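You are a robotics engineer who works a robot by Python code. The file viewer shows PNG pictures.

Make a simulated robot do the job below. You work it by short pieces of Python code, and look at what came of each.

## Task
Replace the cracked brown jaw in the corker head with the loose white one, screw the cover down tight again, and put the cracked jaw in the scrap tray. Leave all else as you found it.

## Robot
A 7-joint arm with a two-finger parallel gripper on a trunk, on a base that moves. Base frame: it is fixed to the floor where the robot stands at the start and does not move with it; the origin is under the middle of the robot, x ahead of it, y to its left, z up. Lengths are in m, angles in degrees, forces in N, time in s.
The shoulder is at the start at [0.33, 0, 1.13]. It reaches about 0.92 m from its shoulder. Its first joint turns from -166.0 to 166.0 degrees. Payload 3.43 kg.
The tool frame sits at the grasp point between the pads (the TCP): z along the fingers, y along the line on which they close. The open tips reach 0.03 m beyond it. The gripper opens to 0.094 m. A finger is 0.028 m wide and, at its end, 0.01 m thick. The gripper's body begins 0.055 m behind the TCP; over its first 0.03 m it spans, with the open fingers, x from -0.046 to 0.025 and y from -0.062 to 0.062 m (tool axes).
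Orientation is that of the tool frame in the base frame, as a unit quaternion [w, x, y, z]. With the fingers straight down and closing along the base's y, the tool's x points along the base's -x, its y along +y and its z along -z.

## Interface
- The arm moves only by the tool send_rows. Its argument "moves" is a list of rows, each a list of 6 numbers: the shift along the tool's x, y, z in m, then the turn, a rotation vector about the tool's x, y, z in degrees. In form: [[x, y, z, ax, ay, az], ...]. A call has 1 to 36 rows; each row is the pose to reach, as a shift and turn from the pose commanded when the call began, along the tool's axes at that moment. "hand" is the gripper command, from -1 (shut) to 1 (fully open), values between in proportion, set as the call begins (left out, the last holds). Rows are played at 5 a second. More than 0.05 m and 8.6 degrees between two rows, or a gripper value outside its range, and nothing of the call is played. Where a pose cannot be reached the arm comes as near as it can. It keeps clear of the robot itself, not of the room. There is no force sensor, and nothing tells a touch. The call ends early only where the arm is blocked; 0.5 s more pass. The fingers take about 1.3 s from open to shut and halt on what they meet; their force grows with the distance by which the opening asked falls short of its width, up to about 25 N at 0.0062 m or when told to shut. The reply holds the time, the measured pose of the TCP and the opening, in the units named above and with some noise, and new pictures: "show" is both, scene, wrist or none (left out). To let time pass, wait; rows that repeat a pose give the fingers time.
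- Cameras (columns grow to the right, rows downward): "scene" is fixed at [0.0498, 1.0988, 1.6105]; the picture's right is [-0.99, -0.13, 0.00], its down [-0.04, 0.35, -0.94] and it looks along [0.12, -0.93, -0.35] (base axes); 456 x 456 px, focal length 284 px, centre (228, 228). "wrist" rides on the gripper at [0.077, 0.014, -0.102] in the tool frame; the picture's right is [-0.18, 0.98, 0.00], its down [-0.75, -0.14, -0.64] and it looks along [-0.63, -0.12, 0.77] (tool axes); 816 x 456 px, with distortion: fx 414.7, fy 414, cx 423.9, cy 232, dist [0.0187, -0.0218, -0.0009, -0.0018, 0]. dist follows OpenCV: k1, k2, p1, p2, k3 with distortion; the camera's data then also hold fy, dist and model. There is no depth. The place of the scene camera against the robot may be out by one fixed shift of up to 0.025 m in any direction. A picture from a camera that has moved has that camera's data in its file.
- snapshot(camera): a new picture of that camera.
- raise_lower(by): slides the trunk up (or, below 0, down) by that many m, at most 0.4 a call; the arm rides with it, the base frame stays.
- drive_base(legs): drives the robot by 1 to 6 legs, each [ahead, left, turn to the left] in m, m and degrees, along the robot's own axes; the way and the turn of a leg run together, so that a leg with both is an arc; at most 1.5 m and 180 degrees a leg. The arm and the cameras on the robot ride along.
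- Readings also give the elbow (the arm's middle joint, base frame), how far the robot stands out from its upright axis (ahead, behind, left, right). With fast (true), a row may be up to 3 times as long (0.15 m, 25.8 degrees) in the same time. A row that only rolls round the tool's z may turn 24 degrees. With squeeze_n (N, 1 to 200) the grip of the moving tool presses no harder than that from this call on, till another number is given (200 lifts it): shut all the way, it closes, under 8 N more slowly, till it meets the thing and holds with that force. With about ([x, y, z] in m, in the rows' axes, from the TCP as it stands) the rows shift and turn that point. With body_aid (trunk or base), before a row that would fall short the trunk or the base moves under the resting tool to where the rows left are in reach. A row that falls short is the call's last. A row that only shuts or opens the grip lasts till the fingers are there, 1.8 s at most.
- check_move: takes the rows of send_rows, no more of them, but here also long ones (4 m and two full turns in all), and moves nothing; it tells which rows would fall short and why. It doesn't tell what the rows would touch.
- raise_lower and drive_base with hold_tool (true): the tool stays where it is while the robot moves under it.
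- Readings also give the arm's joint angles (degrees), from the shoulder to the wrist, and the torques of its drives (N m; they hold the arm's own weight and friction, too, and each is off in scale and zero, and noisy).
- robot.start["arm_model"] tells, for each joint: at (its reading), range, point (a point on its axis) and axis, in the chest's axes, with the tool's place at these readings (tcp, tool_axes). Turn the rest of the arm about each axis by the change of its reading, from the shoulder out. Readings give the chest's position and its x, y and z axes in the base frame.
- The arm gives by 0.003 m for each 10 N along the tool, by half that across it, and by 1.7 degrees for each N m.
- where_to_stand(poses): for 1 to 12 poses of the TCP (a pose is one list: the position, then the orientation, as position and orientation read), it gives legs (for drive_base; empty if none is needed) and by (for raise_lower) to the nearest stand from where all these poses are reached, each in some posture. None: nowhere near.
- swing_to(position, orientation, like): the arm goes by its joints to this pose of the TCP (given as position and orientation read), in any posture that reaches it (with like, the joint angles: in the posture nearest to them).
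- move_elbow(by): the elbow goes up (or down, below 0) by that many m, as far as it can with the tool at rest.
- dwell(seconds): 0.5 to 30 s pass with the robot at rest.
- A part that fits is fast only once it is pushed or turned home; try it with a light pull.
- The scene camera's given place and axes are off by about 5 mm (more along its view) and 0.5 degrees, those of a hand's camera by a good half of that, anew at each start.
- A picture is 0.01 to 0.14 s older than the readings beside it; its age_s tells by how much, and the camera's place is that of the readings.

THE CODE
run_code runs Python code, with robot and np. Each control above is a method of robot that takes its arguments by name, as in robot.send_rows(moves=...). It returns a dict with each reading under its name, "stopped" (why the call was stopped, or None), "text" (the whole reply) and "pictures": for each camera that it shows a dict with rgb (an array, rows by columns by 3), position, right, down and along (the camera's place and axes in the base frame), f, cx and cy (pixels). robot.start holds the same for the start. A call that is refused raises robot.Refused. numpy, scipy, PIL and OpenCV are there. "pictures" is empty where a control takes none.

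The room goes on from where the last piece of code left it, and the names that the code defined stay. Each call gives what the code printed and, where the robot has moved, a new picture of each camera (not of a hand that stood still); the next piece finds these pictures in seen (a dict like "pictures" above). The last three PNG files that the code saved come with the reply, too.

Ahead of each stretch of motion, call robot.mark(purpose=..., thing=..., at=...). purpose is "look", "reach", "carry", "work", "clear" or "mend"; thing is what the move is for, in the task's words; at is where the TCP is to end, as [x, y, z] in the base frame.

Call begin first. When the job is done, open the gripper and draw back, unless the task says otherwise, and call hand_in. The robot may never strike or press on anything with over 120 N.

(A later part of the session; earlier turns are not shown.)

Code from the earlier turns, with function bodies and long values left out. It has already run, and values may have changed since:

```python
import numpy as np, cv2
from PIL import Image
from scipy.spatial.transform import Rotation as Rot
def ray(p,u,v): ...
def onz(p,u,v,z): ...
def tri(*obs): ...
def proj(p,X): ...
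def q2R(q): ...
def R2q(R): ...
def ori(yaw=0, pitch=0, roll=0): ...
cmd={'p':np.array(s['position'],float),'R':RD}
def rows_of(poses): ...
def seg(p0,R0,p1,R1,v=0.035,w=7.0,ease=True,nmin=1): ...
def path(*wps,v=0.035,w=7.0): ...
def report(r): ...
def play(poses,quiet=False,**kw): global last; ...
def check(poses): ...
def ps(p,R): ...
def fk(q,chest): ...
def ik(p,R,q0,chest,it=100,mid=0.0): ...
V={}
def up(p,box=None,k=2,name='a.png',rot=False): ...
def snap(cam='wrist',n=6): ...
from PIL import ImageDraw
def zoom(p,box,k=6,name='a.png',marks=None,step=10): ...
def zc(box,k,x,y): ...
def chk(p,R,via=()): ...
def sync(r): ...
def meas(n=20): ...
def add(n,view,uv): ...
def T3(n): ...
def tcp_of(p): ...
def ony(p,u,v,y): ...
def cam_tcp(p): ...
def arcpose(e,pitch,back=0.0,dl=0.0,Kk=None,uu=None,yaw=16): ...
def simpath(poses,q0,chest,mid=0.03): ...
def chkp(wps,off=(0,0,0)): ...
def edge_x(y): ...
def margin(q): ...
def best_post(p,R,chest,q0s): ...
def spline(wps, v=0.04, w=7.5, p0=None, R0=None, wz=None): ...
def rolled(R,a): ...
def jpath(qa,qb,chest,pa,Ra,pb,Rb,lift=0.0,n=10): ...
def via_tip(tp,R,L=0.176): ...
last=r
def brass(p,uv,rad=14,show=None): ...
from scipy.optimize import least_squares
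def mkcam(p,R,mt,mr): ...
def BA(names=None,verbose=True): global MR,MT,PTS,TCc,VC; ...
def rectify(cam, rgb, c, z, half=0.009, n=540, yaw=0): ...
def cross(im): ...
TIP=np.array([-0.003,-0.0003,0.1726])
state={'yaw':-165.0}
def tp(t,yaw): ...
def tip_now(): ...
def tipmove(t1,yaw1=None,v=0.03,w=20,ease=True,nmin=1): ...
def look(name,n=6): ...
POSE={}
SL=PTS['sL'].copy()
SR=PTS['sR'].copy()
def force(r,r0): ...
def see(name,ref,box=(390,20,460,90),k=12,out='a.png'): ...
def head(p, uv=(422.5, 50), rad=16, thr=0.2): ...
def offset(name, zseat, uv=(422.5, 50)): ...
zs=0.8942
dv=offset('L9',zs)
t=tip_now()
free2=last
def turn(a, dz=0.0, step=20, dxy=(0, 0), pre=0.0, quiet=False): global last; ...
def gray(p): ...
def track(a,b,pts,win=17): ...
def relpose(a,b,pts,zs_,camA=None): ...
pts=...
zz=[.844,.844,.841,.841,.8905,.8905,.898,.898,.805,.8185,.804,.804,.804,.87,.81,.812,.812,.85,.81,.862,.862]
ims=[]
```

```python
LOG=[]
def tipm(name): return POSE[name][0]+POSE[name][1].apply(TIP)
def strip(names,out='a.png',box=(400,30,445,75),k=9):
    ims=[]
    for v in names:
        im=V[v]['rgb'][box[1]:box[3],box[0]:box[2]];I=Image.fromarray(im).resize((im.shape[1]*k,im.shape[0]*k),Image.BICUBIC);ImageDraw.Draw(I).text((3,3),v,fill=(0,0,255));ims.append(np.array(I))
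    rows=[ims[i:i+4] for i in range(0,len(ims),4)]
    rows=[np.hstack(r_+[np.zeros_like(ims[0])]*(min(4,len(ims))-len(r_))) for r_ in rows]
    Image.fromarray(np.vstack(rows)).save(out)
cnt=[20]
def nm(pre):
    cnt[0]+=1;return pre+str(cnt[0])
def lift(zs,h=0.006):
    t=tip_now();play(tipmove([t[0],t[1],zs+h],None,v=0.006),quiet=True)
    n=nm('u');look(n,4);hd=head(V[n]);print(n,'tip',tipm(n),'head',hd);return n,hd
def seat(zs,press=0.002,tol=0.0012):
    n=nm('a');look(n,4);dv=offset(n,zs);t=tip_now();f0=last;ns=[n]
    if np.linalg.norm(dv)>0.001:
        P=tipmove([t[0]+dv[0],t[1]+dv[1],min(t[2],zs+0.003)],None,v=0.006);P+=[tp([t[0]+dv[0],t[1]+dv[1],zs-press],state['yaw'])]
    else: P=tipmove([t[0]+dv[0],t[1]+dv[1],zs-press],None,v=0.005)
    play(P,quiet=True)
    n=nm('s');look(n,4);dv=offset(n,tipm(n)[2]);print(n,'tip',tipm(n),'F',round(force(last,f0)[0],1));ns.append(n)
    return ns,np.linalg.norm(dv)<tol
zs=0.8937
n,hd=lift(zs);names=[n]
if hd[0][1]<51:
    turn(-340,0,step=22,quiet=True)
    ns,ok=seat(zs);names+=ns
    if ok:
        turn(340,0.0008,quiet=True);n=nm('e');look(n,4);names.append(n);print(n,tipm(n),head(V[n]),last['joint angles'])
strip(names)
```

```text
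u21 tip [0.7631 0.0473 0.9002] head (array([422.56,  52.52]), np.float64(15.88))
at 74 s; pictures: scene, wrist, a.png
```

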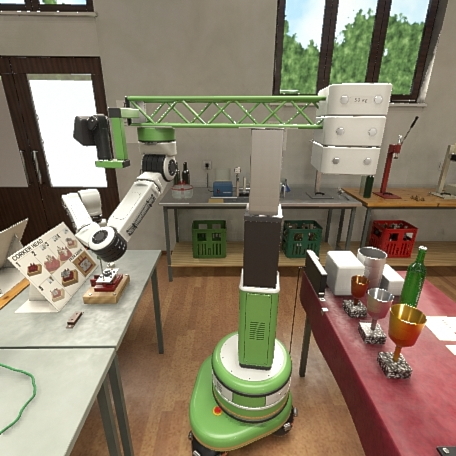

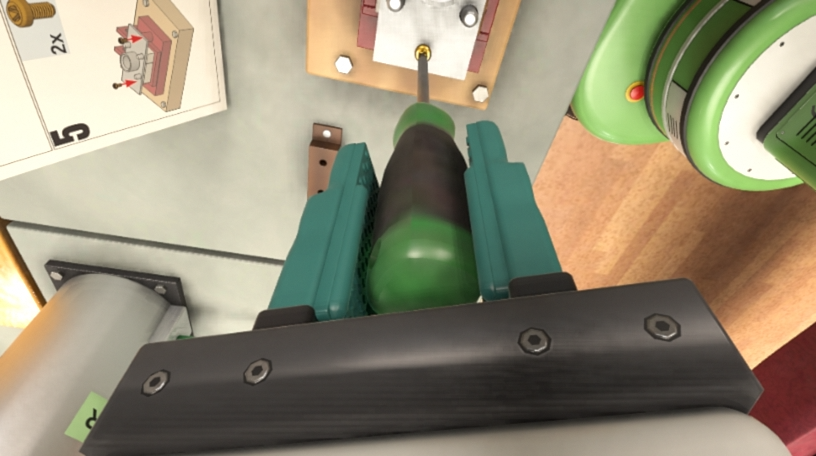

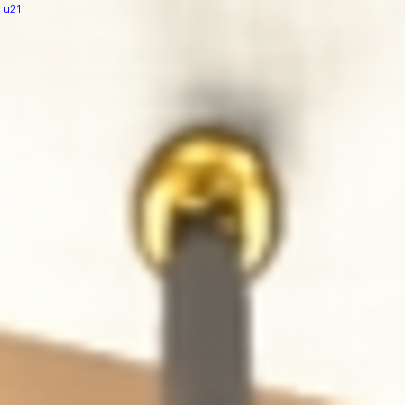

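```python
names=[n]
turn(-340,0,step=22,quiet=True)
ns,ok=seat(zs);names+=ns
if ok:
    turn(340,0.0008,quiet=True);n=nm('e');look(n,4);names.append(n);print(n,tipm(n),head(V[n]),last['joint angles'])
    eN=n;relpose('L11',n,pts,zz,camA=VC['L11'])
    zs=tipm(n)[2]
    n,hd=lift(0.8945,0.008);names.append(n)
strip(names)
```

```text
a22 head px (array([422.44,  51.06]), np.float64(16.62)) h mm 5.7 shift mm [-0.43  0.72  0.  ]
s23 head px (array([422.38,  52.38]), np.float64(16.75)) h mm 0.0 shift mm [0.18 0.06 0.  ]
s23 tip [0.7618 0.0487 0.896 ] F 13.2
e24 [0.7621 0.0492 0.8949] (array([422.  ,  51.99]), np.float64(16.5)) [-80.6, 56.2, 96.1, 128.0, -59.5, -106.0, -166.0]
L11 e24 rms 0.38 tip moved mm [-0.32  0.24  0.89]
u25 tip [0.7626 0.049  0.9026] head (array([422.38,  48.85]), np.float64(16.25))
at 83 s; pictures: scene, wrist, a.png
```

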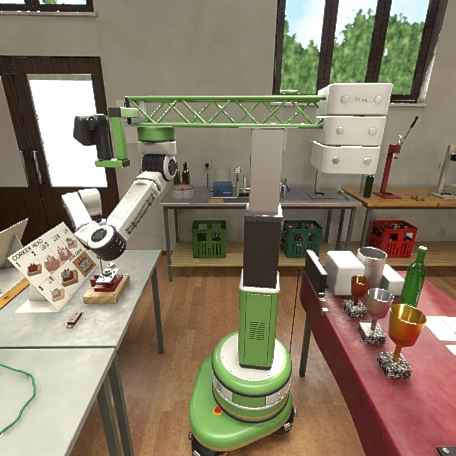

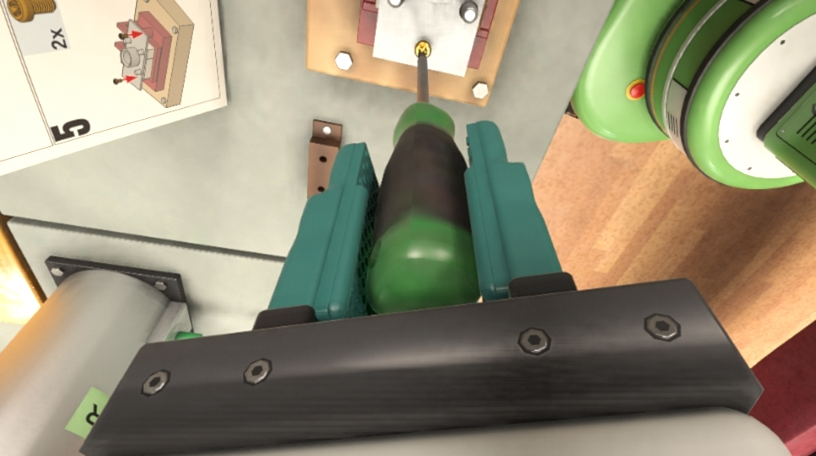

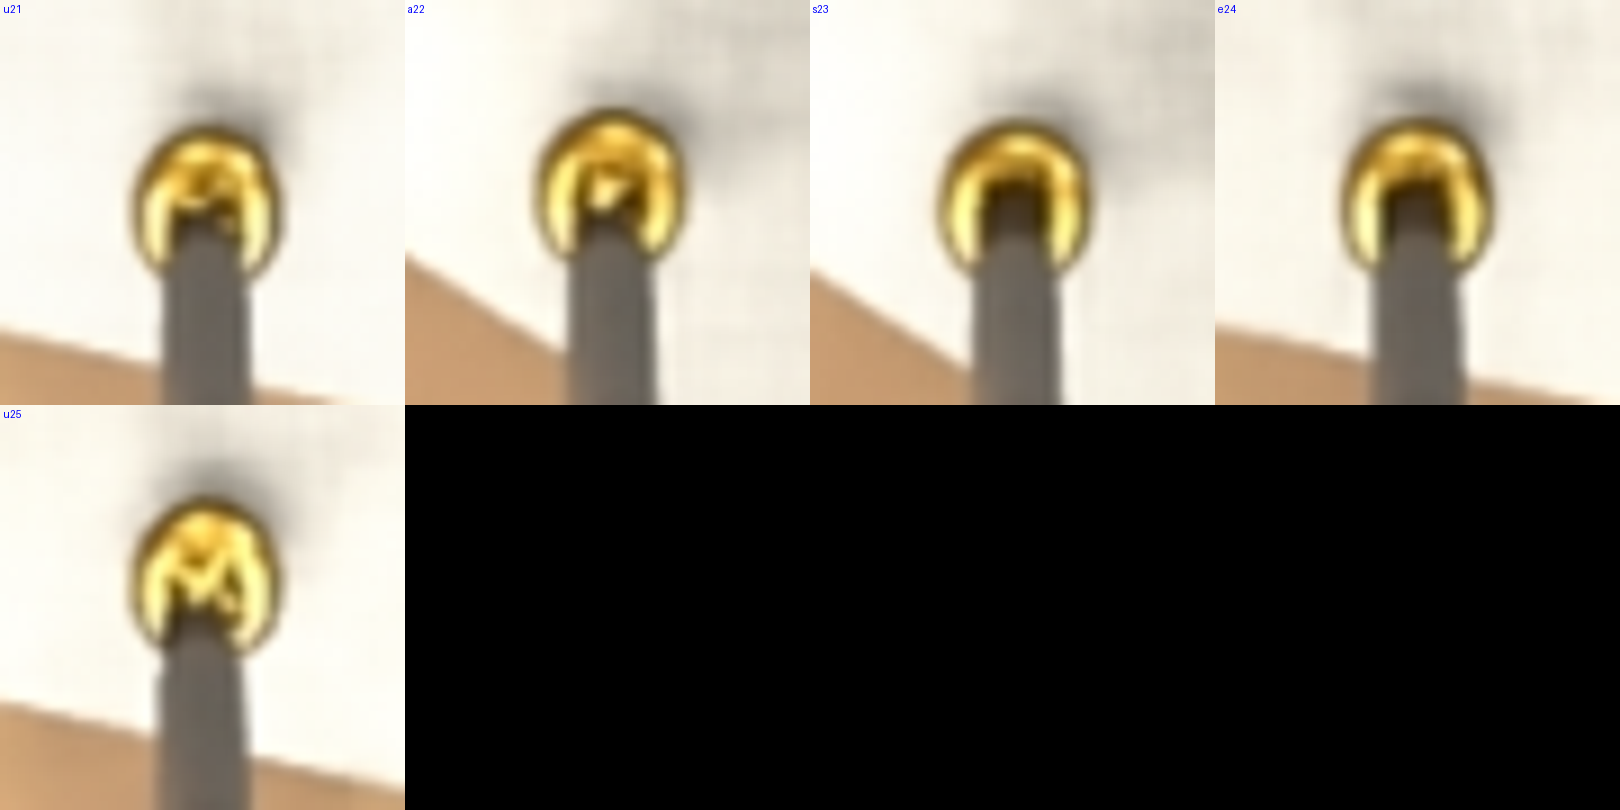

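```python
def stroke(zs,ref,back=274,pitch=0.0009):
    turn(-back,0,step=22,quiet=True)
    ns,ok=seat(zs)
    if not ok: print('not centred');return ns,None
    turn(back,pitch*back/360,quiet=True);n=nm('e');look(n,4);ns.append(n);print(n,tipm(n),head(V[n]),last['joint angles'],'tq7',last['joint torques'][6])
    if ref: relpose(ref,n,pts,zz,camA=VC[ref])
    zs+=pitch*back/360
    u_,hd=lift(zs,0.008);ns.append(u_)
    return ns,zs
ns,zs=stroke(0.8947,'L11');strip(ns)
```

```text
a26 head px (array([423.06,  50.23]), np.float64(17.38)) h mm 8.1 shift mm [-0.92 -0.54  0.  ]
s27 head px (array([422.38,  52.56]), np.float64(17.75)) h mm 0.0 shift mm [-0.08  0.15  0.  ]
s27 tip [0.7624 0.0488 0.8946] F 4.6
e28 [0.762  0.049  0.8961] (array([422.12,  51.86]), np.float64(16.5)) [-81.4, 54.5, 95.4, 128.8, -58.1, -107.6, -165.3] tq7 0.03
L11 e28 rms 0.467 tip moved mm [-0.26  0.27  1.5 ]
u29 tip [0.7601 0.0499 0.904 ] head (array([420.5 ,  46.21]), np.float64(16.0))
at 92 s; pictures: scene, wrist, a.png
```

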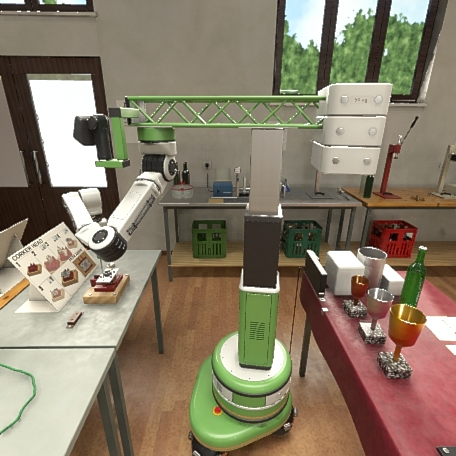

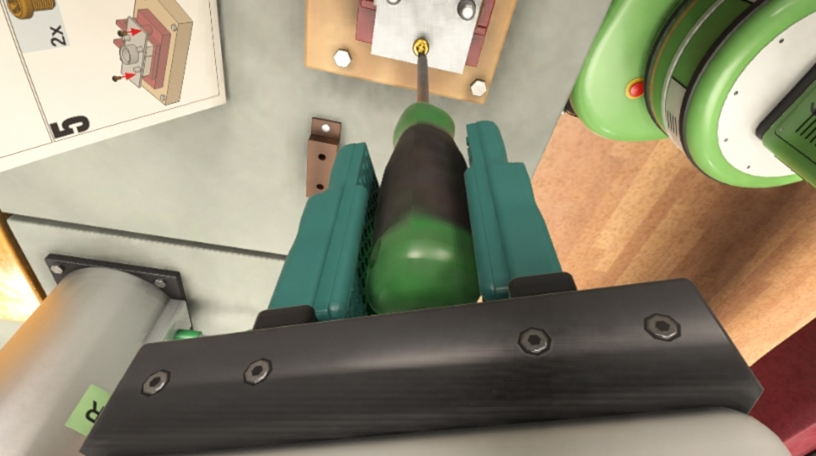

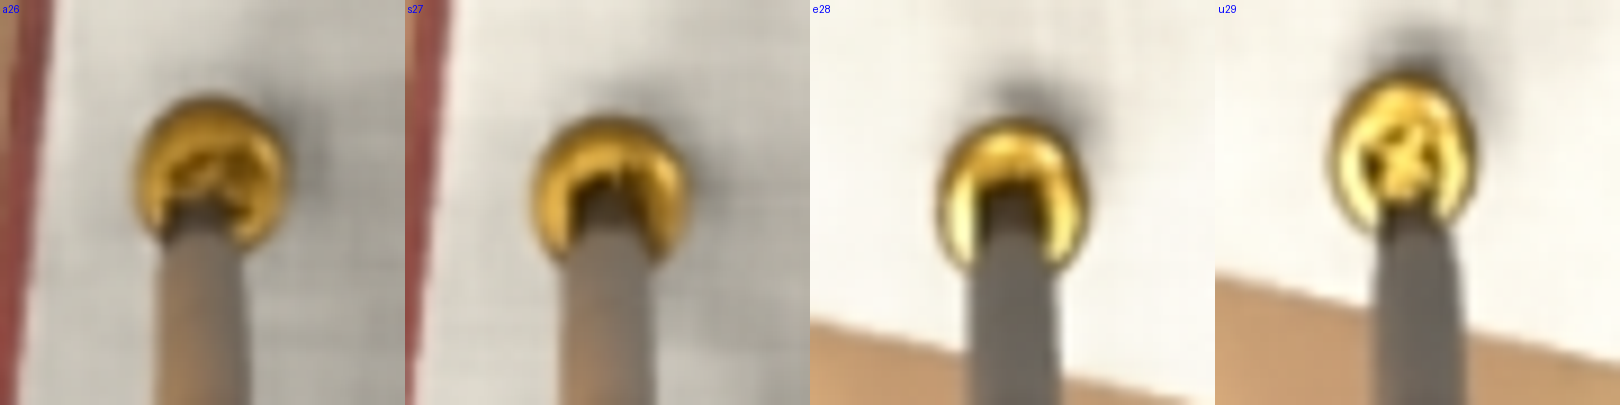

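```python
print(tip_now(),tipm('u29'))
endxy=np.array([0.7625,0.049])+(tip_now()-tipm('u29'))[:2]*0.7;print(endxy)
def stroke(zs,ref,endxy,back=274,pitch=0.0008):
    turn(-back,0,step=22,quiet=True)
    ns,ok=seat(zs)
    if not ok: print('not centred');return ns,zs,'off',None
    turn(back,pitch*back/360,dxy=endxy-tip_now()[:2],quiet=True);n=nm('e');look(n,4);ns.append(n);print(n,tipm(n),head(V[n]),last['joint angles'],'tq7',last['joint torques'][6])
    if ref: relpose(ref,n,pts,zz,camA=VC[ref])
    zs+=pitch*back/360
    u_,hd=lift(zs,0.008);ns.append(u_)
    return ns,zs,('follows' if np.linalg.norm(hd[0]-head(V[n])[0])<1.3 else 'stays'),n
zs=0.8952;names=[]
for i in range(2):
    ns,zs,st,n=stroke(zs,'L11',endxy);names+=ns;print(st)
    if st!='stays': break
strip(names)
```

```text
[0.7623 0.0495 0.9034] [0.7601 0.0499 0.904 ]
[0.7641 0.0488]
a30 head px (array([422.88,  47.19]), np.float64(17.75)) h mm 8.0 shift mm [0.85 0.11 0.  ]
s31 head px (array([422.62,  52.83]), np.float64(18.0)) h mm 0.0 shift mm [-0.2  -0.04  0.  ]
s31 tip [0.7626 0.05   0.896 ] F 7.8
e32 [0.7622 0.0491 0.896 ] (array([422.19,  52.04]), np.float64(16.38)) [-79.8, 57.3, 96.6, 128.1, -59.9, -105.3, -167.2] tq7 -0.1
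L11 e32 rms 0.382 tip moved mm [-0.13  0.08  2.6 ]
u33 tip [0.7638 0.0479 0.9049] head (array([423.88,  51.21]), np.float64(16.0))
stays
a34 head px (array([421.88,  49.05]), np.float64(17.5)) h mm 7.2 shift mm [-0.18  0.47  0.  ]
s35 head px (array([422.31,  53.  ]), np.float64(17.62)) h mm 0.0 shift mm [-0.35  0.12  0.  ]
s35 tip [0.7623 0.0494 0.8965] F 11.7
e36 [0.7621 0.049  0.8958] (array([422.19,  51.92]), np.float64(16.38)) [-79.6, 57.9, 96.3, 128.2, -60.6, -105.2, -167.4] tq7 -0.02
L11 e36 rms 0.33 tip moved mm [ 0.15 -0.06  2.78]
u37 tip [0.7635 0.0474 0.9036] head (array([423.06,  51.02]), np.float64(15.88))
follows
at 108 s; pictures: scene, wrist, a.png
```

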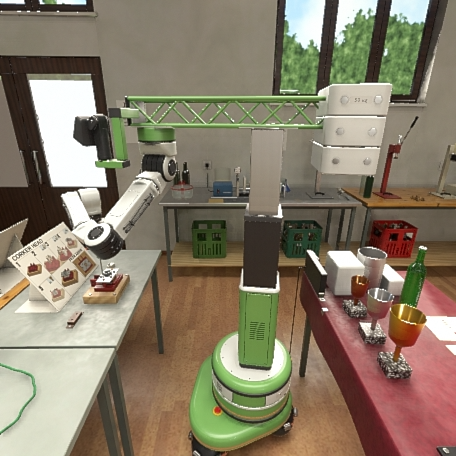

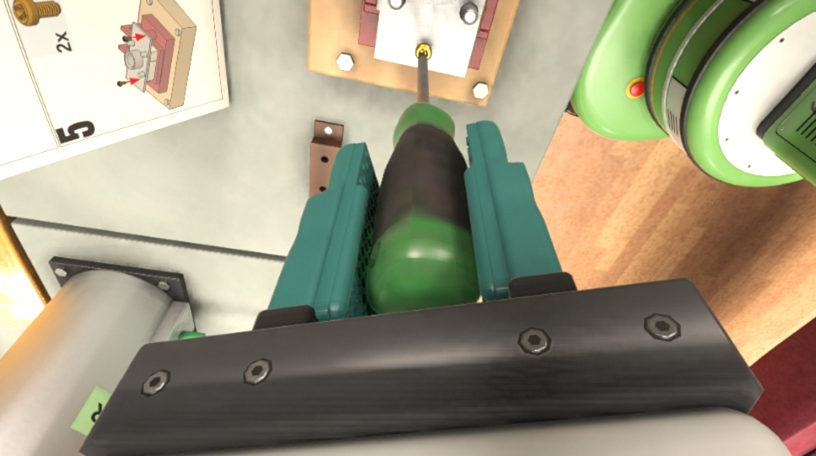

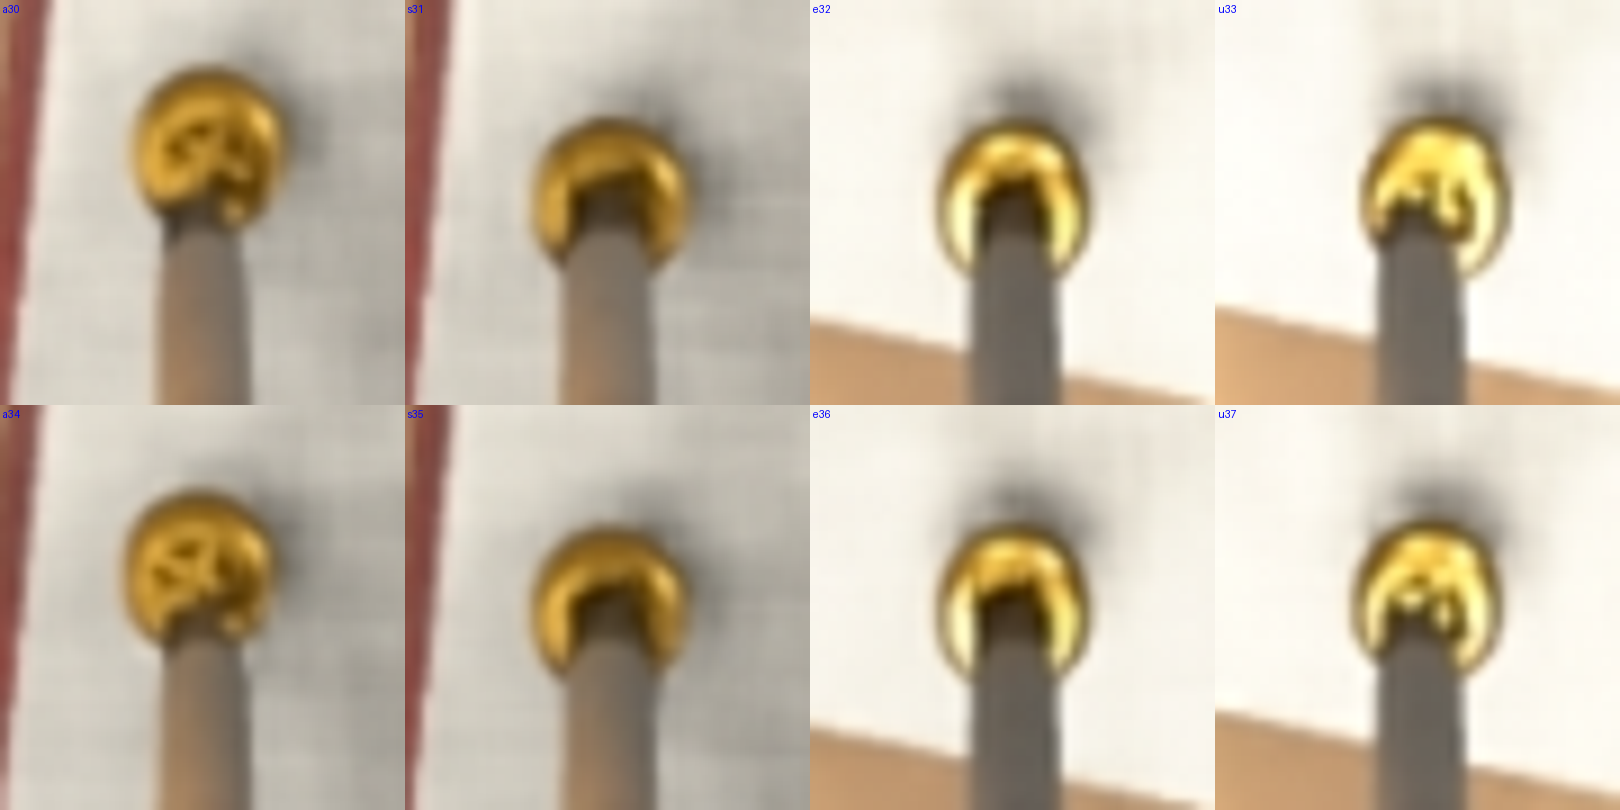

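```python
from scipy.ndimage import map_coordinates
def edgeline(p,a,b,half=4,n=40,ch=2):
    im=p['rgb'][...,ch].astype(float);a=np.array(a,float);b=np.array(b,float);t=(b-a)/np.linalg.norm(b-a);nn=np.array([-t[1],t[0]]);out=[]
    ss=np.linspace(-half,half,81)
    for c in np.linspace(a,b,n):
        q=c+ss[:,None]*nn;pr=map_coordinates(im,[q[:,1],q[:,0]],order=3);gr=np.abs(np.gradient(pr));gr=np.maximum(gr-0.4*gr.max(),0)
        out.append(c+nn*(gr@ss)/gr.sum())
    return np.array(out)
def outline(p,c,angs,r0=6.8,r1=11.5):
    im=p['rgb'].astype(float);im=im[...,2];out=[];rr=np.linspace(r0,r1,60)
    for a in np.radians(angs):
        dvec=np.array([np.cos(a),-np.sin(a)*1.12]);q=c+rr[:,None]*dvec;pr=map_coordinates(im,[q[:,1],q[:,0]],order=3);gr=np.gradient(pr);gr=np.maximum(gr-0.5*gr.max(),0)
        out.append(c+dvec*(gr@rr)/gr.sum())
    out=np.array(out)
    sol=least_squares(lambda x:np.hypot(out[:,0]-x[0],(out[:,1]-x[1])/1.12)-x[2],[c[0],c[1],8.3],loss='soft_l1',f_scale=0.2)
    return sol.x
def height(v):
    c=head(V[v])[0];o=outline(V[v],c,np.arange(-45,226,6))
    e=np.vstack([edgeline(V[v],c+[-42,14.2],c+[-9,18.3],n=30),edgeline(V[v],c+[9,20.7],c+[38,24.3],n=30)])
    cam=VC[v];E=np.array([onz(cam,*q,0.8905) for q in e]);cc=E.mean(0);dirn=np.linalg.svd(E-cc)[2][0];nn=np.cross(dirn,[0,0,1]);nn*=-np.sign(nn[1])
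    o_,d_=ray(cam,o[0],o[1]);tt=(0.0105-(o_-cc)@nn)/(d_@nn)
    return o.round(2),round((o_+tt*d_)[2]*1000,2)
for v in ('L6','L7','L11','u21','e24','u25','e28','u29','e32','u33','e36','u37'): print(v,height(v))
```

```text
L6 (array([422.78,  52.68,   8.78]), np.float64(887.3))
L7 (array([422.14,  49.58,   8.62]), np.float64(887.19))
L11 (array([422.27,  53.03,   8.8 ]), np.float64(887.8))
u21 (array([422.58,  53.07,   8.59]), np.float64(887.28))
e24 (array([421.94,  52.36,   8.78]), np.float64(888.48))
u25 (array([422.47,  49.54,   8.63]), np.float64(887.95))
e28 (array([422.02,  52.32,   8.77]), np.float64(888.78))
u29 (array([420.44,  46.93,   8.57]), np.float64(888.3))
e32 (array([422.11,  52.57,   8.79]), np.float64(889.6))
u33 (array([424.17,  51.76,   8.52]), np.float64(888.33))
e36 (array([422.08,  52.4 ,   8.8 ]), np.float64(889.1))
u37 (array([423.19,  51.71,   8.57]), np.float64(889.38))
at 108 s; pictures: none, as the robot has not moved
```

```python
endxy=np.array([0.7631,0.0493])
def stroke(zs,ref,endxy,back=274,pitch=0.0008,hfun=height):
    turn(-back,0,step=22,quiet=True)
    ns,ok=seat(zs)
    if not ok: print('not centred');return ns,zs,'off'
    turn(back,pitch*back/360,dxy=endxy-tip_now()[:2],quiet=True);n=nm('e');look(n,6);ns.append(n);print(n,tipm(n),'F',round(force(last,freeE)[0],1),last['joint angles'])
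    if ref: relpose(ref,n,pts,zz,camA=VC[ref])
    zs+=pitch*back/360
    u_,hd=lift(zs,0.008);ns.append(u_)
    a,b=hfun(n),hfun(u_);print('   HEIGHT',a,b)
    return ns,zs,('follows' if b[1]-a[1]>3 else 'stays')
freeE=last;names=[]
for i in range(2):
    ns,zs,st=stroke(zs,'L11',endxy);names+=ns;print(st,zs)
    if st!='stays': break
strip(names)
```

```text
a38 head px (array([419.62,  48.8 ]), np.float64(17.5)) h mm 8.8 shift mm [-0.9   1.79  0.  ]
s39 head px (array([422.44,  53.01]), np.float64(17.88)) h mm 0.0 shift mm [-0.33  0.04  0.  ]
s39 tip [0.762  0.0497 0.8967] F 8.2
e40 [0.7618 0.0487 0.8966] F 5.7 [-80.4, 57.4, 96.6, 128.7, -60.0, -105.1, -167.2]
L11 e40 rms 0.176 tip moved mm [-0.4  -0.16  2.36]
u41 tip [0.7621 0.0486 0.9047] head (array([422.06,  48.53]), np.float64(16.12))
   HEIGHT (array([422.16,  53.16,   8.82]), np.float64(889.72)) (array([422.22,  49.41,   8.61]), np.float64(888.79))
stays 0.8970266666666666
a42 head px (array([421.44,  49.1 ]), np.float64(17.38)) h mm 6.9 shift mm [-0.21  0.75  0.  ]
s43 head px (array([422.88,  53.33]), np.float64(18.0)) h mm 0.0 shift mm [-0.44 -0.28  0.  ]
s43 tip [0.7624 0.0501 0.8963] F 5.2
e44 [0.7627 0.0492 0.8968] F 3.5 [-80.3, 57.7, 96.3, 128.2, -60.8, -104.9, -166.8]
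L11 e44 rms 0.376 tip moved mm [0.01 0.56 2.73]
u45 tip [0.7622 0.0495 0.9057] head (array([421.31,  47.26]), np.float64(15.88))
   HEIGHT (array([422.53,  52.63,   8.79]), np.float64(889.72)) (array([421.19,  48.3 ,   8.56]), np.float64(889.63))
stays 0.8976355555555555
at 125 s; pictures: scene, wrist, a.png
```

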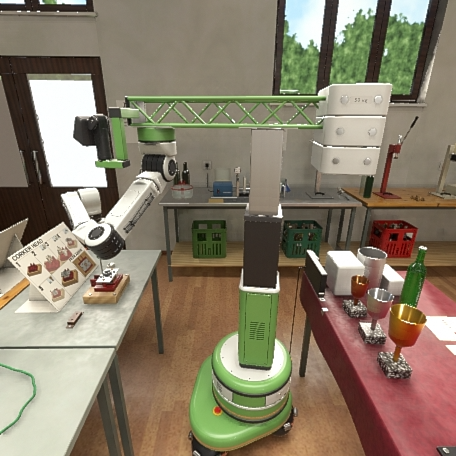

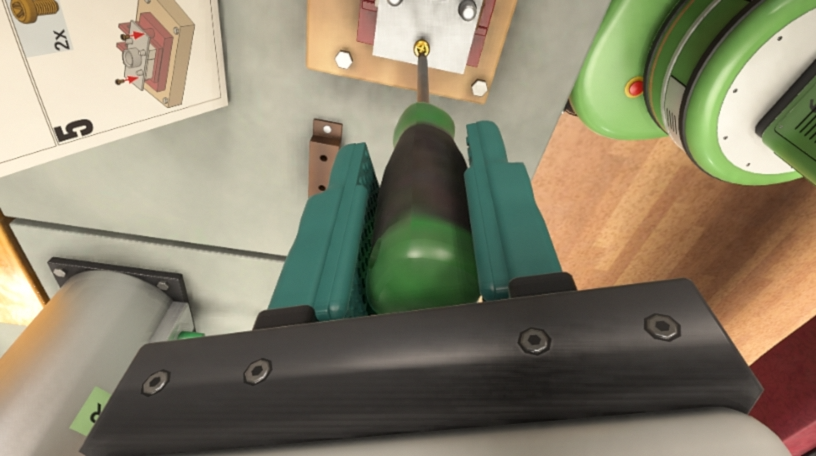

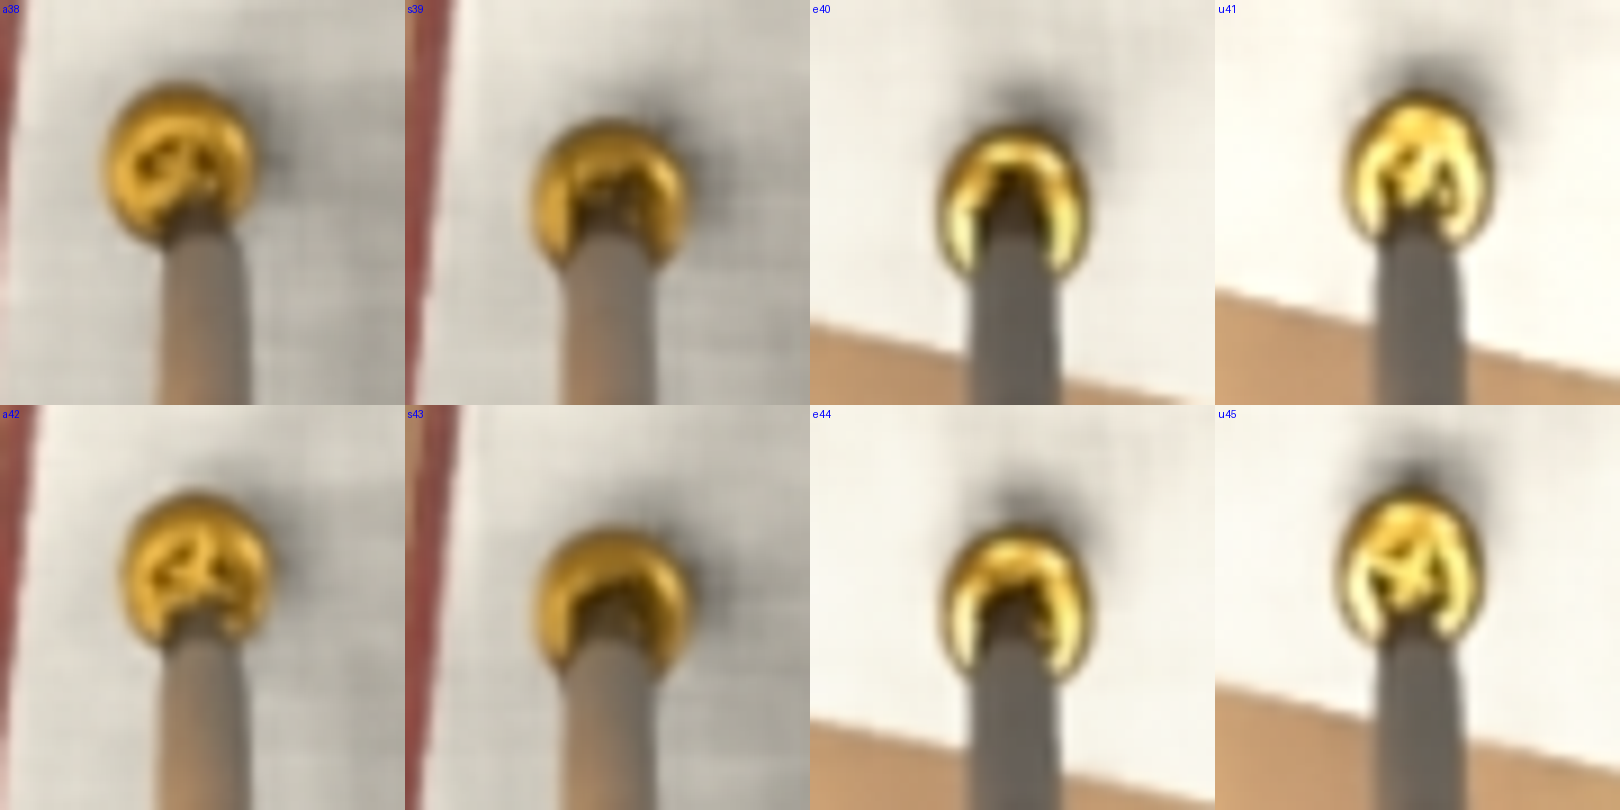

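```python
def scene_depth(cam,u,v):
    # first hit among cover, housing, board, rest, card, table
    c0=np.array([0.7708,0.0005]);ex=np.array([np.cos(np.radians(8.4)),np.sin(np.radians(8.4))]);ey=np.array([-ex[1],ex[0]])
    for z,x0,x1,hy in [(0.8905,-0.034,0.034,0.064),(0.861,-0.047,0.047,0.066),(0.843,-0.075,0.08,0.10)]:
        X=onz(cam,u,v,z);a,b=(X[:2]-c0)@ex,(X[:2]-c0)@ey
        if x0<a<x1 and abs(b)<hy: return z
    X=onz(cam,u,v,0.803)
    if X[0]<edge_x(X[1])+0.03: return None
    o,d_=ray(cam,u,v);nn=np.array([-0.82*ex[0],-0.82*ex[1],0.57]);nn=np.array([-0.80*ex[0],-0.80*ex[1],0.60]);tt=(np.array([0.912,0.184,0.802])-o)@nn/(d_@nn);Xc=o+tt*d_
    if Xc[2]>0.803 and abs((Xc[:2]-c0)@ey+0.045)<0.21 and tt>0: return Xc[2]
    return 0.806
def feats(a):
    g_=gray(V[a]);m=np.full(g_.shape,255,np.uint8)
    cv2.fillPoly(m,[np.array([(400,30),(445,30),(470,105),(520,110),(590,260),(710,265),(816,400),(816,456),(60,456),(130,330),(250,300),(325,130),(385,105)])],0)
    f=cv2.goodFeaturesToTrack(g_,200,0.01,7,mask=m).reshape(-1,2);zs_=[scene_depth(VC[a],*q) for q in f]
    k=[i for i in range(len(f)) if zs_[i] is not None and f[i][1]>6]
    return f[k],np.array([zs_[i] for i in k])
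def relz(a,b,F=None):
    f,zs_=F or feats(a);X=np.array([onz(VC[a],u,v,z) for (u,v),z in zip(f,zs_)]);q=track(a,b,f,13);p,R=POSE[a]
    fn=lambda x:(proj(mkcam(p+x[:3],Rot.from_rotvec(x[3:])*R,MT,MR),X)-q).ravel()
    sol=least_squares(fn,np.zeros(6),x_scale=1e-3,loss='cauchy',f_scale=0.1)
    return ((p+sol.x[:3]+(Rot.from_rotvec(sol.x[3:])*R).apply(TIP)-p-R.apply(TIP))*1000)[2],len(f),np.median(np.abs(sol.fun))
es=['L6','L11','e24','e28','e32','e36','e40','e44']
for a in ('L11','e32','e40'):
    F=feats(a);print(a,len(F[0]),[round(relz(a,b,F)[0],2) for b in es])
```

```text
L11 140 [np.float64(-0.57), np.float64(-0.0), np.float64(0.74), np.float64(1.43), np.float64(2.44), np.float64(2.62), np.float64(2.36), np.float64(2.51)]
e32 137 [np.float64(-3.03), np.float64(-2.44), np.float64(-1.64), np.float64(-1.01), np.float64(-0.0), np.float64(0.15), np.float64(-0.11), np.float64(0.07)]
e40 147 [np.float64(-2.92), np.float64(-2.36), np.float64(-1.6), np.float64(-0.9), np.float64(0.1), np.float64(0.28), np.float64(-0.0), np.float64(0.11)]
at 125 s; pictures: none, as the robot has not moved
```

```python
vs=['L1','L8','L10','a26','a30','a34','a38','a42']
ims=[]
for v in vs:
    uv=proj(VC[v],SR);c,sz=brass(V[v],uv);X=onz(VC[v],*c,SR[2]);print(v,X)
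    ims.append(rectify(VC[v],V[v]['rgb'],X,SR[2],n=450).astype(float))
Image.fromarray(np.hstack([cross(np.mean(ims[1:],0).astype(np.uint8)),cross(ims[0].astype(np.uint8)),cross(rectify(VC['top1'],V['top1']['rgb'],SR,0.894,n=450))])).save('a.png')
print(last['joint angles'],state)
```

```text
L1 [ 0.7782 -0.0483  0.8925]
L8 [ 0.7783 -0.047   0.8925]
L10 [ 0.7777 -0.0485  0.8925]
a26 [ 0.7765 -0.0478  0.8925]
a30 [ 0.7765 -0.0473  0.8925]
a34 [ 0.7774 -0.0475  0.8925]
a38 [ 0.777  -0.047   0.8925]
a42 [ 0.7781 -0.0476  0.8925]
[-79.7, 58.0, 95.0, 128.8, -61.8, -105.9, -167.3] {'yaw': 121}
at 125 s; pictures: a.png
```

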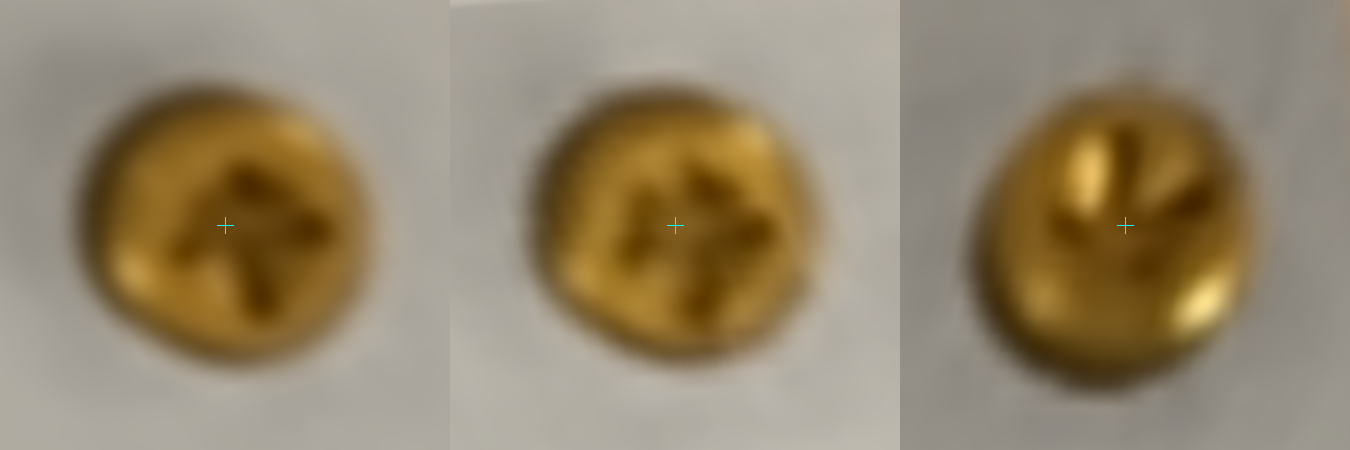

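```python
SR=np.array([0.7773,-0.0480,0.8925])
robot.mark(purpose='reach',thing='right cover screw',at=[float(a) for a in tp([SR[0],SR[1],0.892],-230)[0]])
turn(-231,0.006,step=22,quiet=True)
t0=tip_now();y0=state['yaw'];n_=16;P=[]
from scipy.interpolate import PchipInterpolator as PI
fz=PI([0,0.2,0.45,0.7,1],[t0[2],0.924,0.928,0.922,0.900]);fs=PI([0,0.15,0.5,0.85,1],[0,0.04,0.5,0.98,1])
for i in range(1,n_+1):
    a=i/n_;xy=t0[:2]+(SR[:2]+[0.001,0.0005]-t0[:2])*fs(a);P.append(tp([xy[0],xy[1],fz(a)],y0+(-230-y0)*a))
check(P);r=play(P);state['yaw']=-230
look('R1');dv=offset('R1',0.8922);strip(['R1'])
```

```text
every row is in reach
t 131.9 pos [0.7795, -0.0509, 1.0711] err [-0.4985 -0.909  -1.5   ] rot err [-0.2007 -0.1592 -0.1584] open 0.0334 stopped None
  q [-51.2, 84.6, 110.0, 124.7, -73.8, -76.7, 153.8] tq [2.1, 14.29, -8.76, 2.53, -0.96, 0.02, -0.01] elbow [0.7298, 0.2663, 1.364] chest [0.4731, 0.0007, 1.4093]
R1 head px (array([423.  ,  51.85]), np.float64(16.25)) h mm 6.6 shift mm [-0.96  1.26  0.  ]
at 132 s; pictures: scene, wrist, a.png
```

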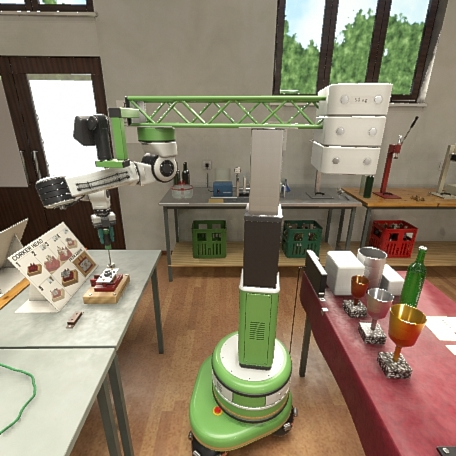

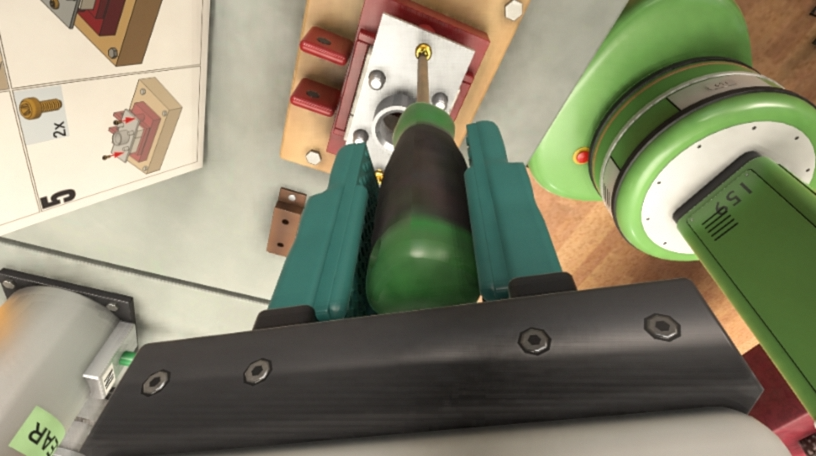

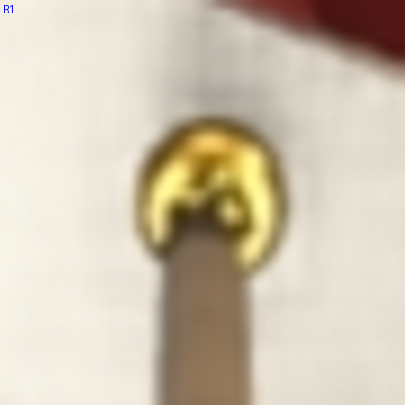

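```python
robot.mark(purpose='work',thing='right cover screw (unscrew)',at=[float(a) for a in tp([SR[0],SR[1],0.892],-230)[0]])
zs=0.8920
ns,ok=seat(zs,press=0.0022);names=list(ns)
if ok:
    r=turn(332,0.0008);n=nm('e');look(n);names.append(n);eR=[n];print(n,tipm(n),head(V[n]))
    zs+=0.0008
    u_,hd=lift(zs,0.007);names.append(u_);print(tip_now())
strip(names)
```

```text
a46 head px (array([423.  ,  51.85]), np.float64(16.25)) h mm 6.8 shift mm [-0.99  1.32  0.  ]
s47 head px (array([422.12,  52.76]), np.float64(16.75)) h mm 0.0 shift mm [0.21 0.3  0.  ]
s47 tip [ 0.7772 -0.0484  0.8928] F 9.1
t 136.4 pos [0.7767, -0.0502, 1.0659] err [-0.9436 -1.0205  2.7   ] rot err [ 0.0721  0.089  -0.2322] open 0.0334 stopped None
  q [-60.5, 55.1, 94.0, 126.0, -58.7, -107.1, -163.6] tq [0.93, 9.82, -5.7, 2.57, -0.24, 0.27, 0.03] elbow [0.6546, 0.2473, 1.1918] chest [0.4728, -0.0005, 1.4084]
e48 [ 0.7759 -0.0474  0.8935] (array([421.81,  51.92]), np.float64(16.38))
u49 tip [ 0.7778 -0.0483  0.8985] head (array([423.56,  49.39]), np.float64(15.88))
[ 0.7773 -0.0462  0.8998]
at 137 s; pictures: scene, wrist, a.png
```

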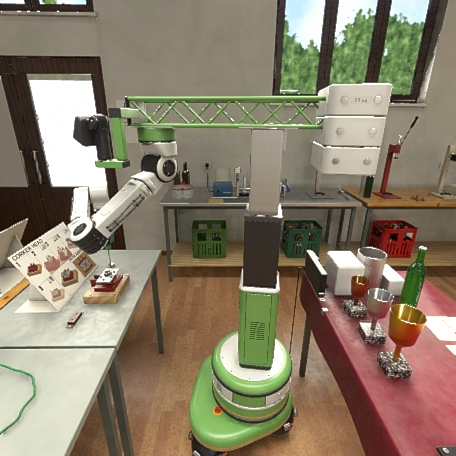

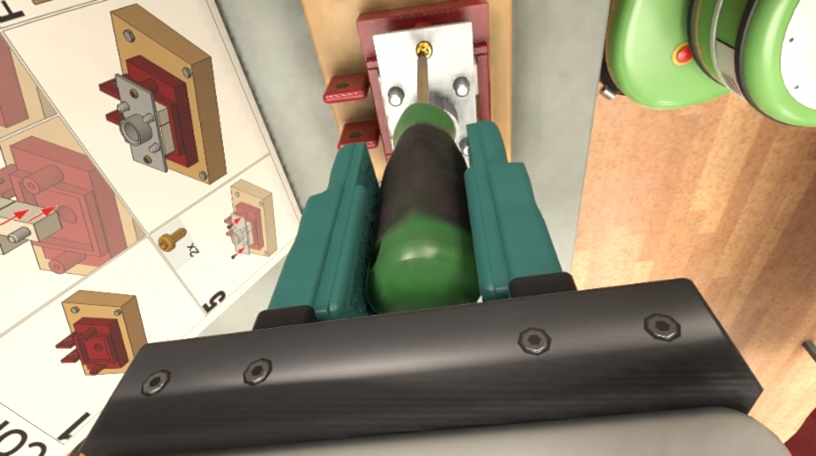

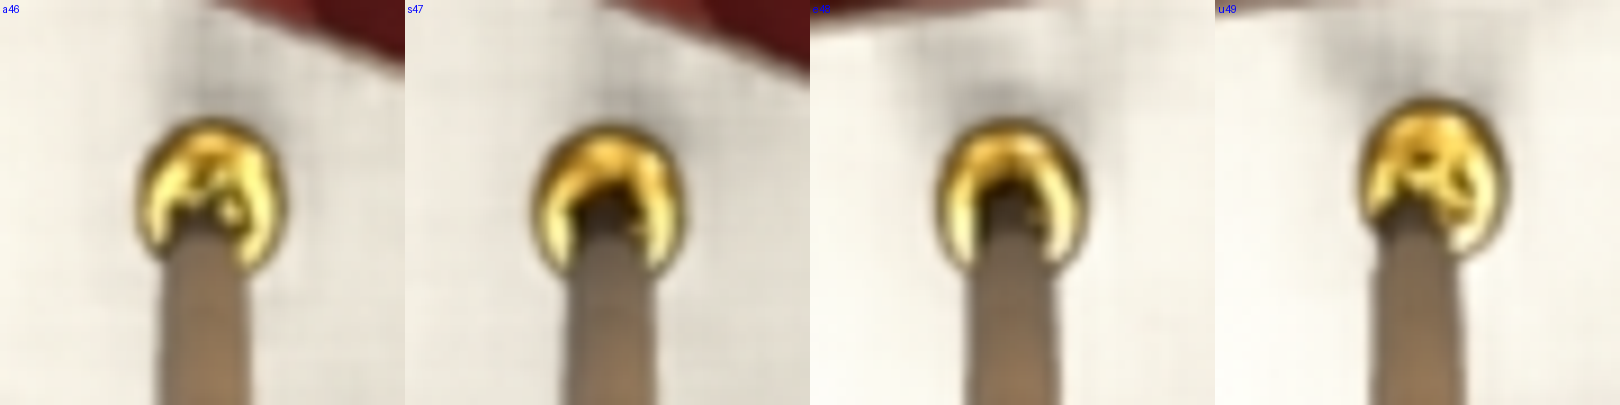

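```python
endR=np.array([0.7764,-0.0464]);FR=feats(eR[0]);names=[]
def stroke(zs,endxy,ref,F,back=274,pitch=0.0008,lift_=True):
    turn(-back,0,step=22,quiet=True)
    ns,ok=seat(zs)
    if not ok: print('not centred');return ns,zs,None
    turn(back,pitch*back/360,dxy=endxy-tip_now()[:2],quiet=True);n=nm('e');look(n,6);ns.append(n)
    rise=relz(ref,n,F)[0];print('  ==',n,tipm(n),'rise',round(rise,2),last['joint angles'])
    zs+=pitch*back/360
    if lift_: u_,hd=lift(zs,0.007);ns.append(u_)
    return ns,zs,rise
for i in range(4):
    ns,zs,rise=stroke(zs,endR,eR[0],FR);names+=ns
    if rise is None: break
strip(names,k=7)
```

```text
a50 head px (array([421.94,  48.46]), np.float64(17.12)) h mm 6.3 shift mm [0.59 0.43 0.  ]
s51 head px (array([422.38,  52.91]), np.float64(17.25)) h mm 0.0 shift mm [-0.24  0.18  0.  ]
s51 tip [ 0.7771 -0.0479  0.8935] F 13.2
  == e52 [ 0.776  -0.0475  0.8935] rise 0.79 [-60.4, 56.4, 95.2, 126.1, -59.1, -105.5, -165.0]
u53 tip [ 0.776  -0.0483  0.9   ] head (array([420.94,  50.14]), np.float64(15.88))
a54 head px (array([423.38,  47.54]), np.float64(17.25)) h mm 5.4 shift mm [ 1.39 -0.53  0.  ]
s55 head px (array([422.  ,  52.18]), np.float64(17.5)) h mm 0.0 shift mm [0.21 0.4  0.  ]
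s55 tip [ 0.7771 -0.0481  0.8943] F 9.5
  == e56 [ 0.7766 -0.0477  0.8945] rise 1.49 [-60.3, 55.3, 94.2, 126.1, -58.6, -106.9, -164.2]
u57 tip [ 0.7763 -0.0498  0.901 ] head (array([420.81,  52.14]), np.float64(15.88))
a58 head px (array([422.12,  49.41]), np.float64(17.25)) h mm 6.2 shift mm [0.05 0.34 0.  ]
s59 head px (array([422.12,  52.8 ]), np.float64(17.5)) h mm 0.0 shift mm [-0.17  0.34  0.  ]
s59 tip [ 0.7763 -0.0475  0.8947] F 6.8
  == e60 [ 0.7757 -0.0482  0.8967] rise 1.88 [-60.6, 58.1, 95.7, 126.6, -60.3, -103.9, -165.6]
u61 tip [ 0.777  -0.048   0.9015] head (array([422.38,  49.34]), np.float64(16.0))
a62 head px (array([421.56,  47.46]), np.float64(17.12)) h mm 6.4 shift mm [1.2  0.65 0.  ]
s63 head px (array([422.38,  52.54]), np.float64(17.25)) h mm 0.0 shift mm [-0.02  0.17  0.  ]
s63 tip [ 0.7763 -0.0483  0.8958] F 8.7
  == e64 [ 0.7761 -0.0471  0.8958] rise 2.84 [-60.6, 56.8, 94.9, 126.1, -59.9, -105.2, -164.8]
u65 tip [ 0.7766 -0.048   0.9039] head (array([422.31,  47.64]), np.float64(15.88))
at 170 s; pictures: scene, wrist, a.png
```

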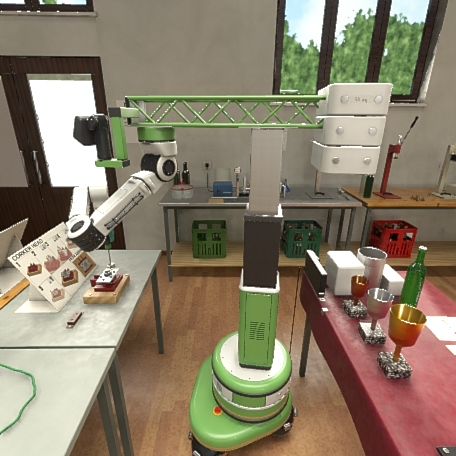

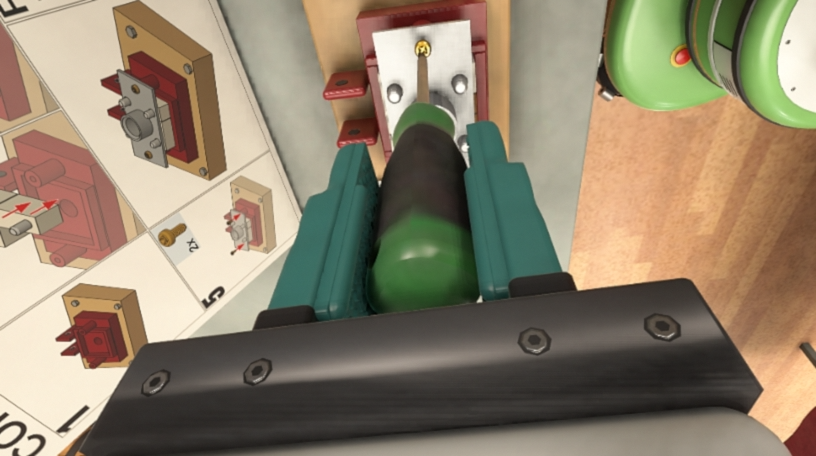

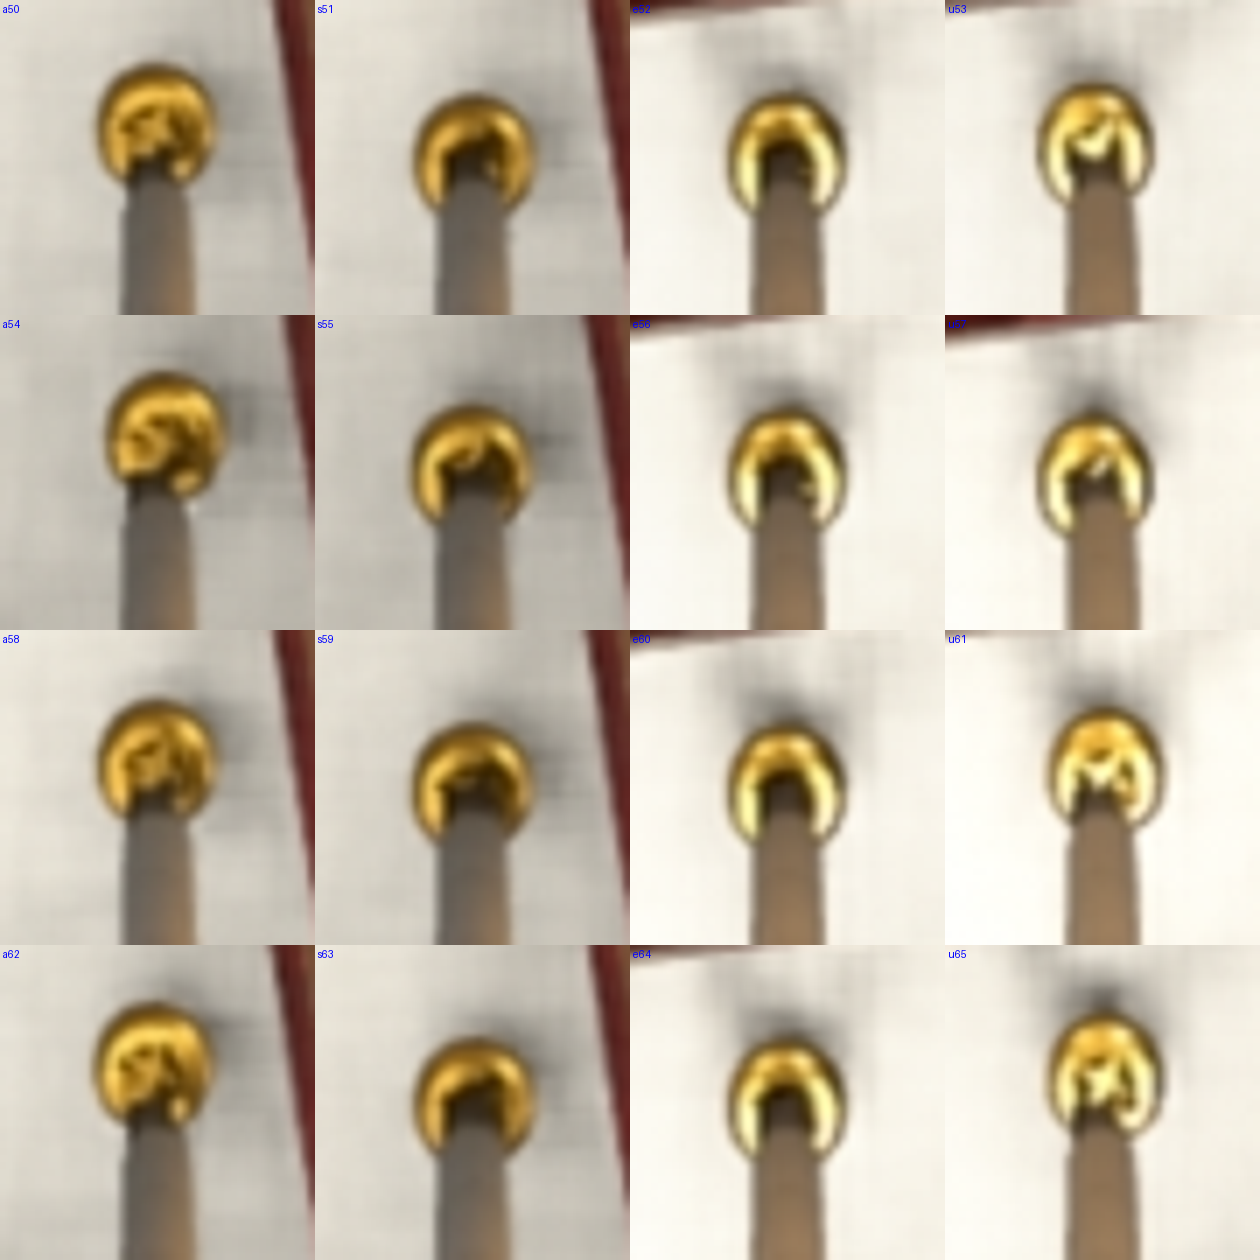

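```python
turn(-274,0,step=22,quiet=True)
ns,ok=seat(zs+0.0002)
if ok:
    turn(170,0.0004,quiet=True);n=nm('e');look(n);ns.append(n);print(tipm(n))
    u_,hd=lift(zs+0.0004,0.008);ns.append(u_)
strip(ns);print(state,last['joint angles'])
```

```text
a66 head px (array([422.69,  48.46]), np.float64(17.12)) h mm 6.3 shift mm [ 0.58 -0.05  0.  ]
s67 head px (array([422.31,  52.48]), np.float64(17.38)) h mm 0.0 shift mm [0.02 0.21 0.  ]
s67 tip [ 0.7768 -0.0477  0.896 ] F 15.0
[ 0.7762 -0.0467  0.896 ]
u69 tip [ 0.7754 -0.0469  0.9023] head (array([422.38,  50.28]), np.float64(17.25))
{'yaw': -2} [-59.6, 63.0, 97.5, 126.8, -63.8, -100.3, -64.3]
at 177 s; pictures: scene, wrist, a.png
```

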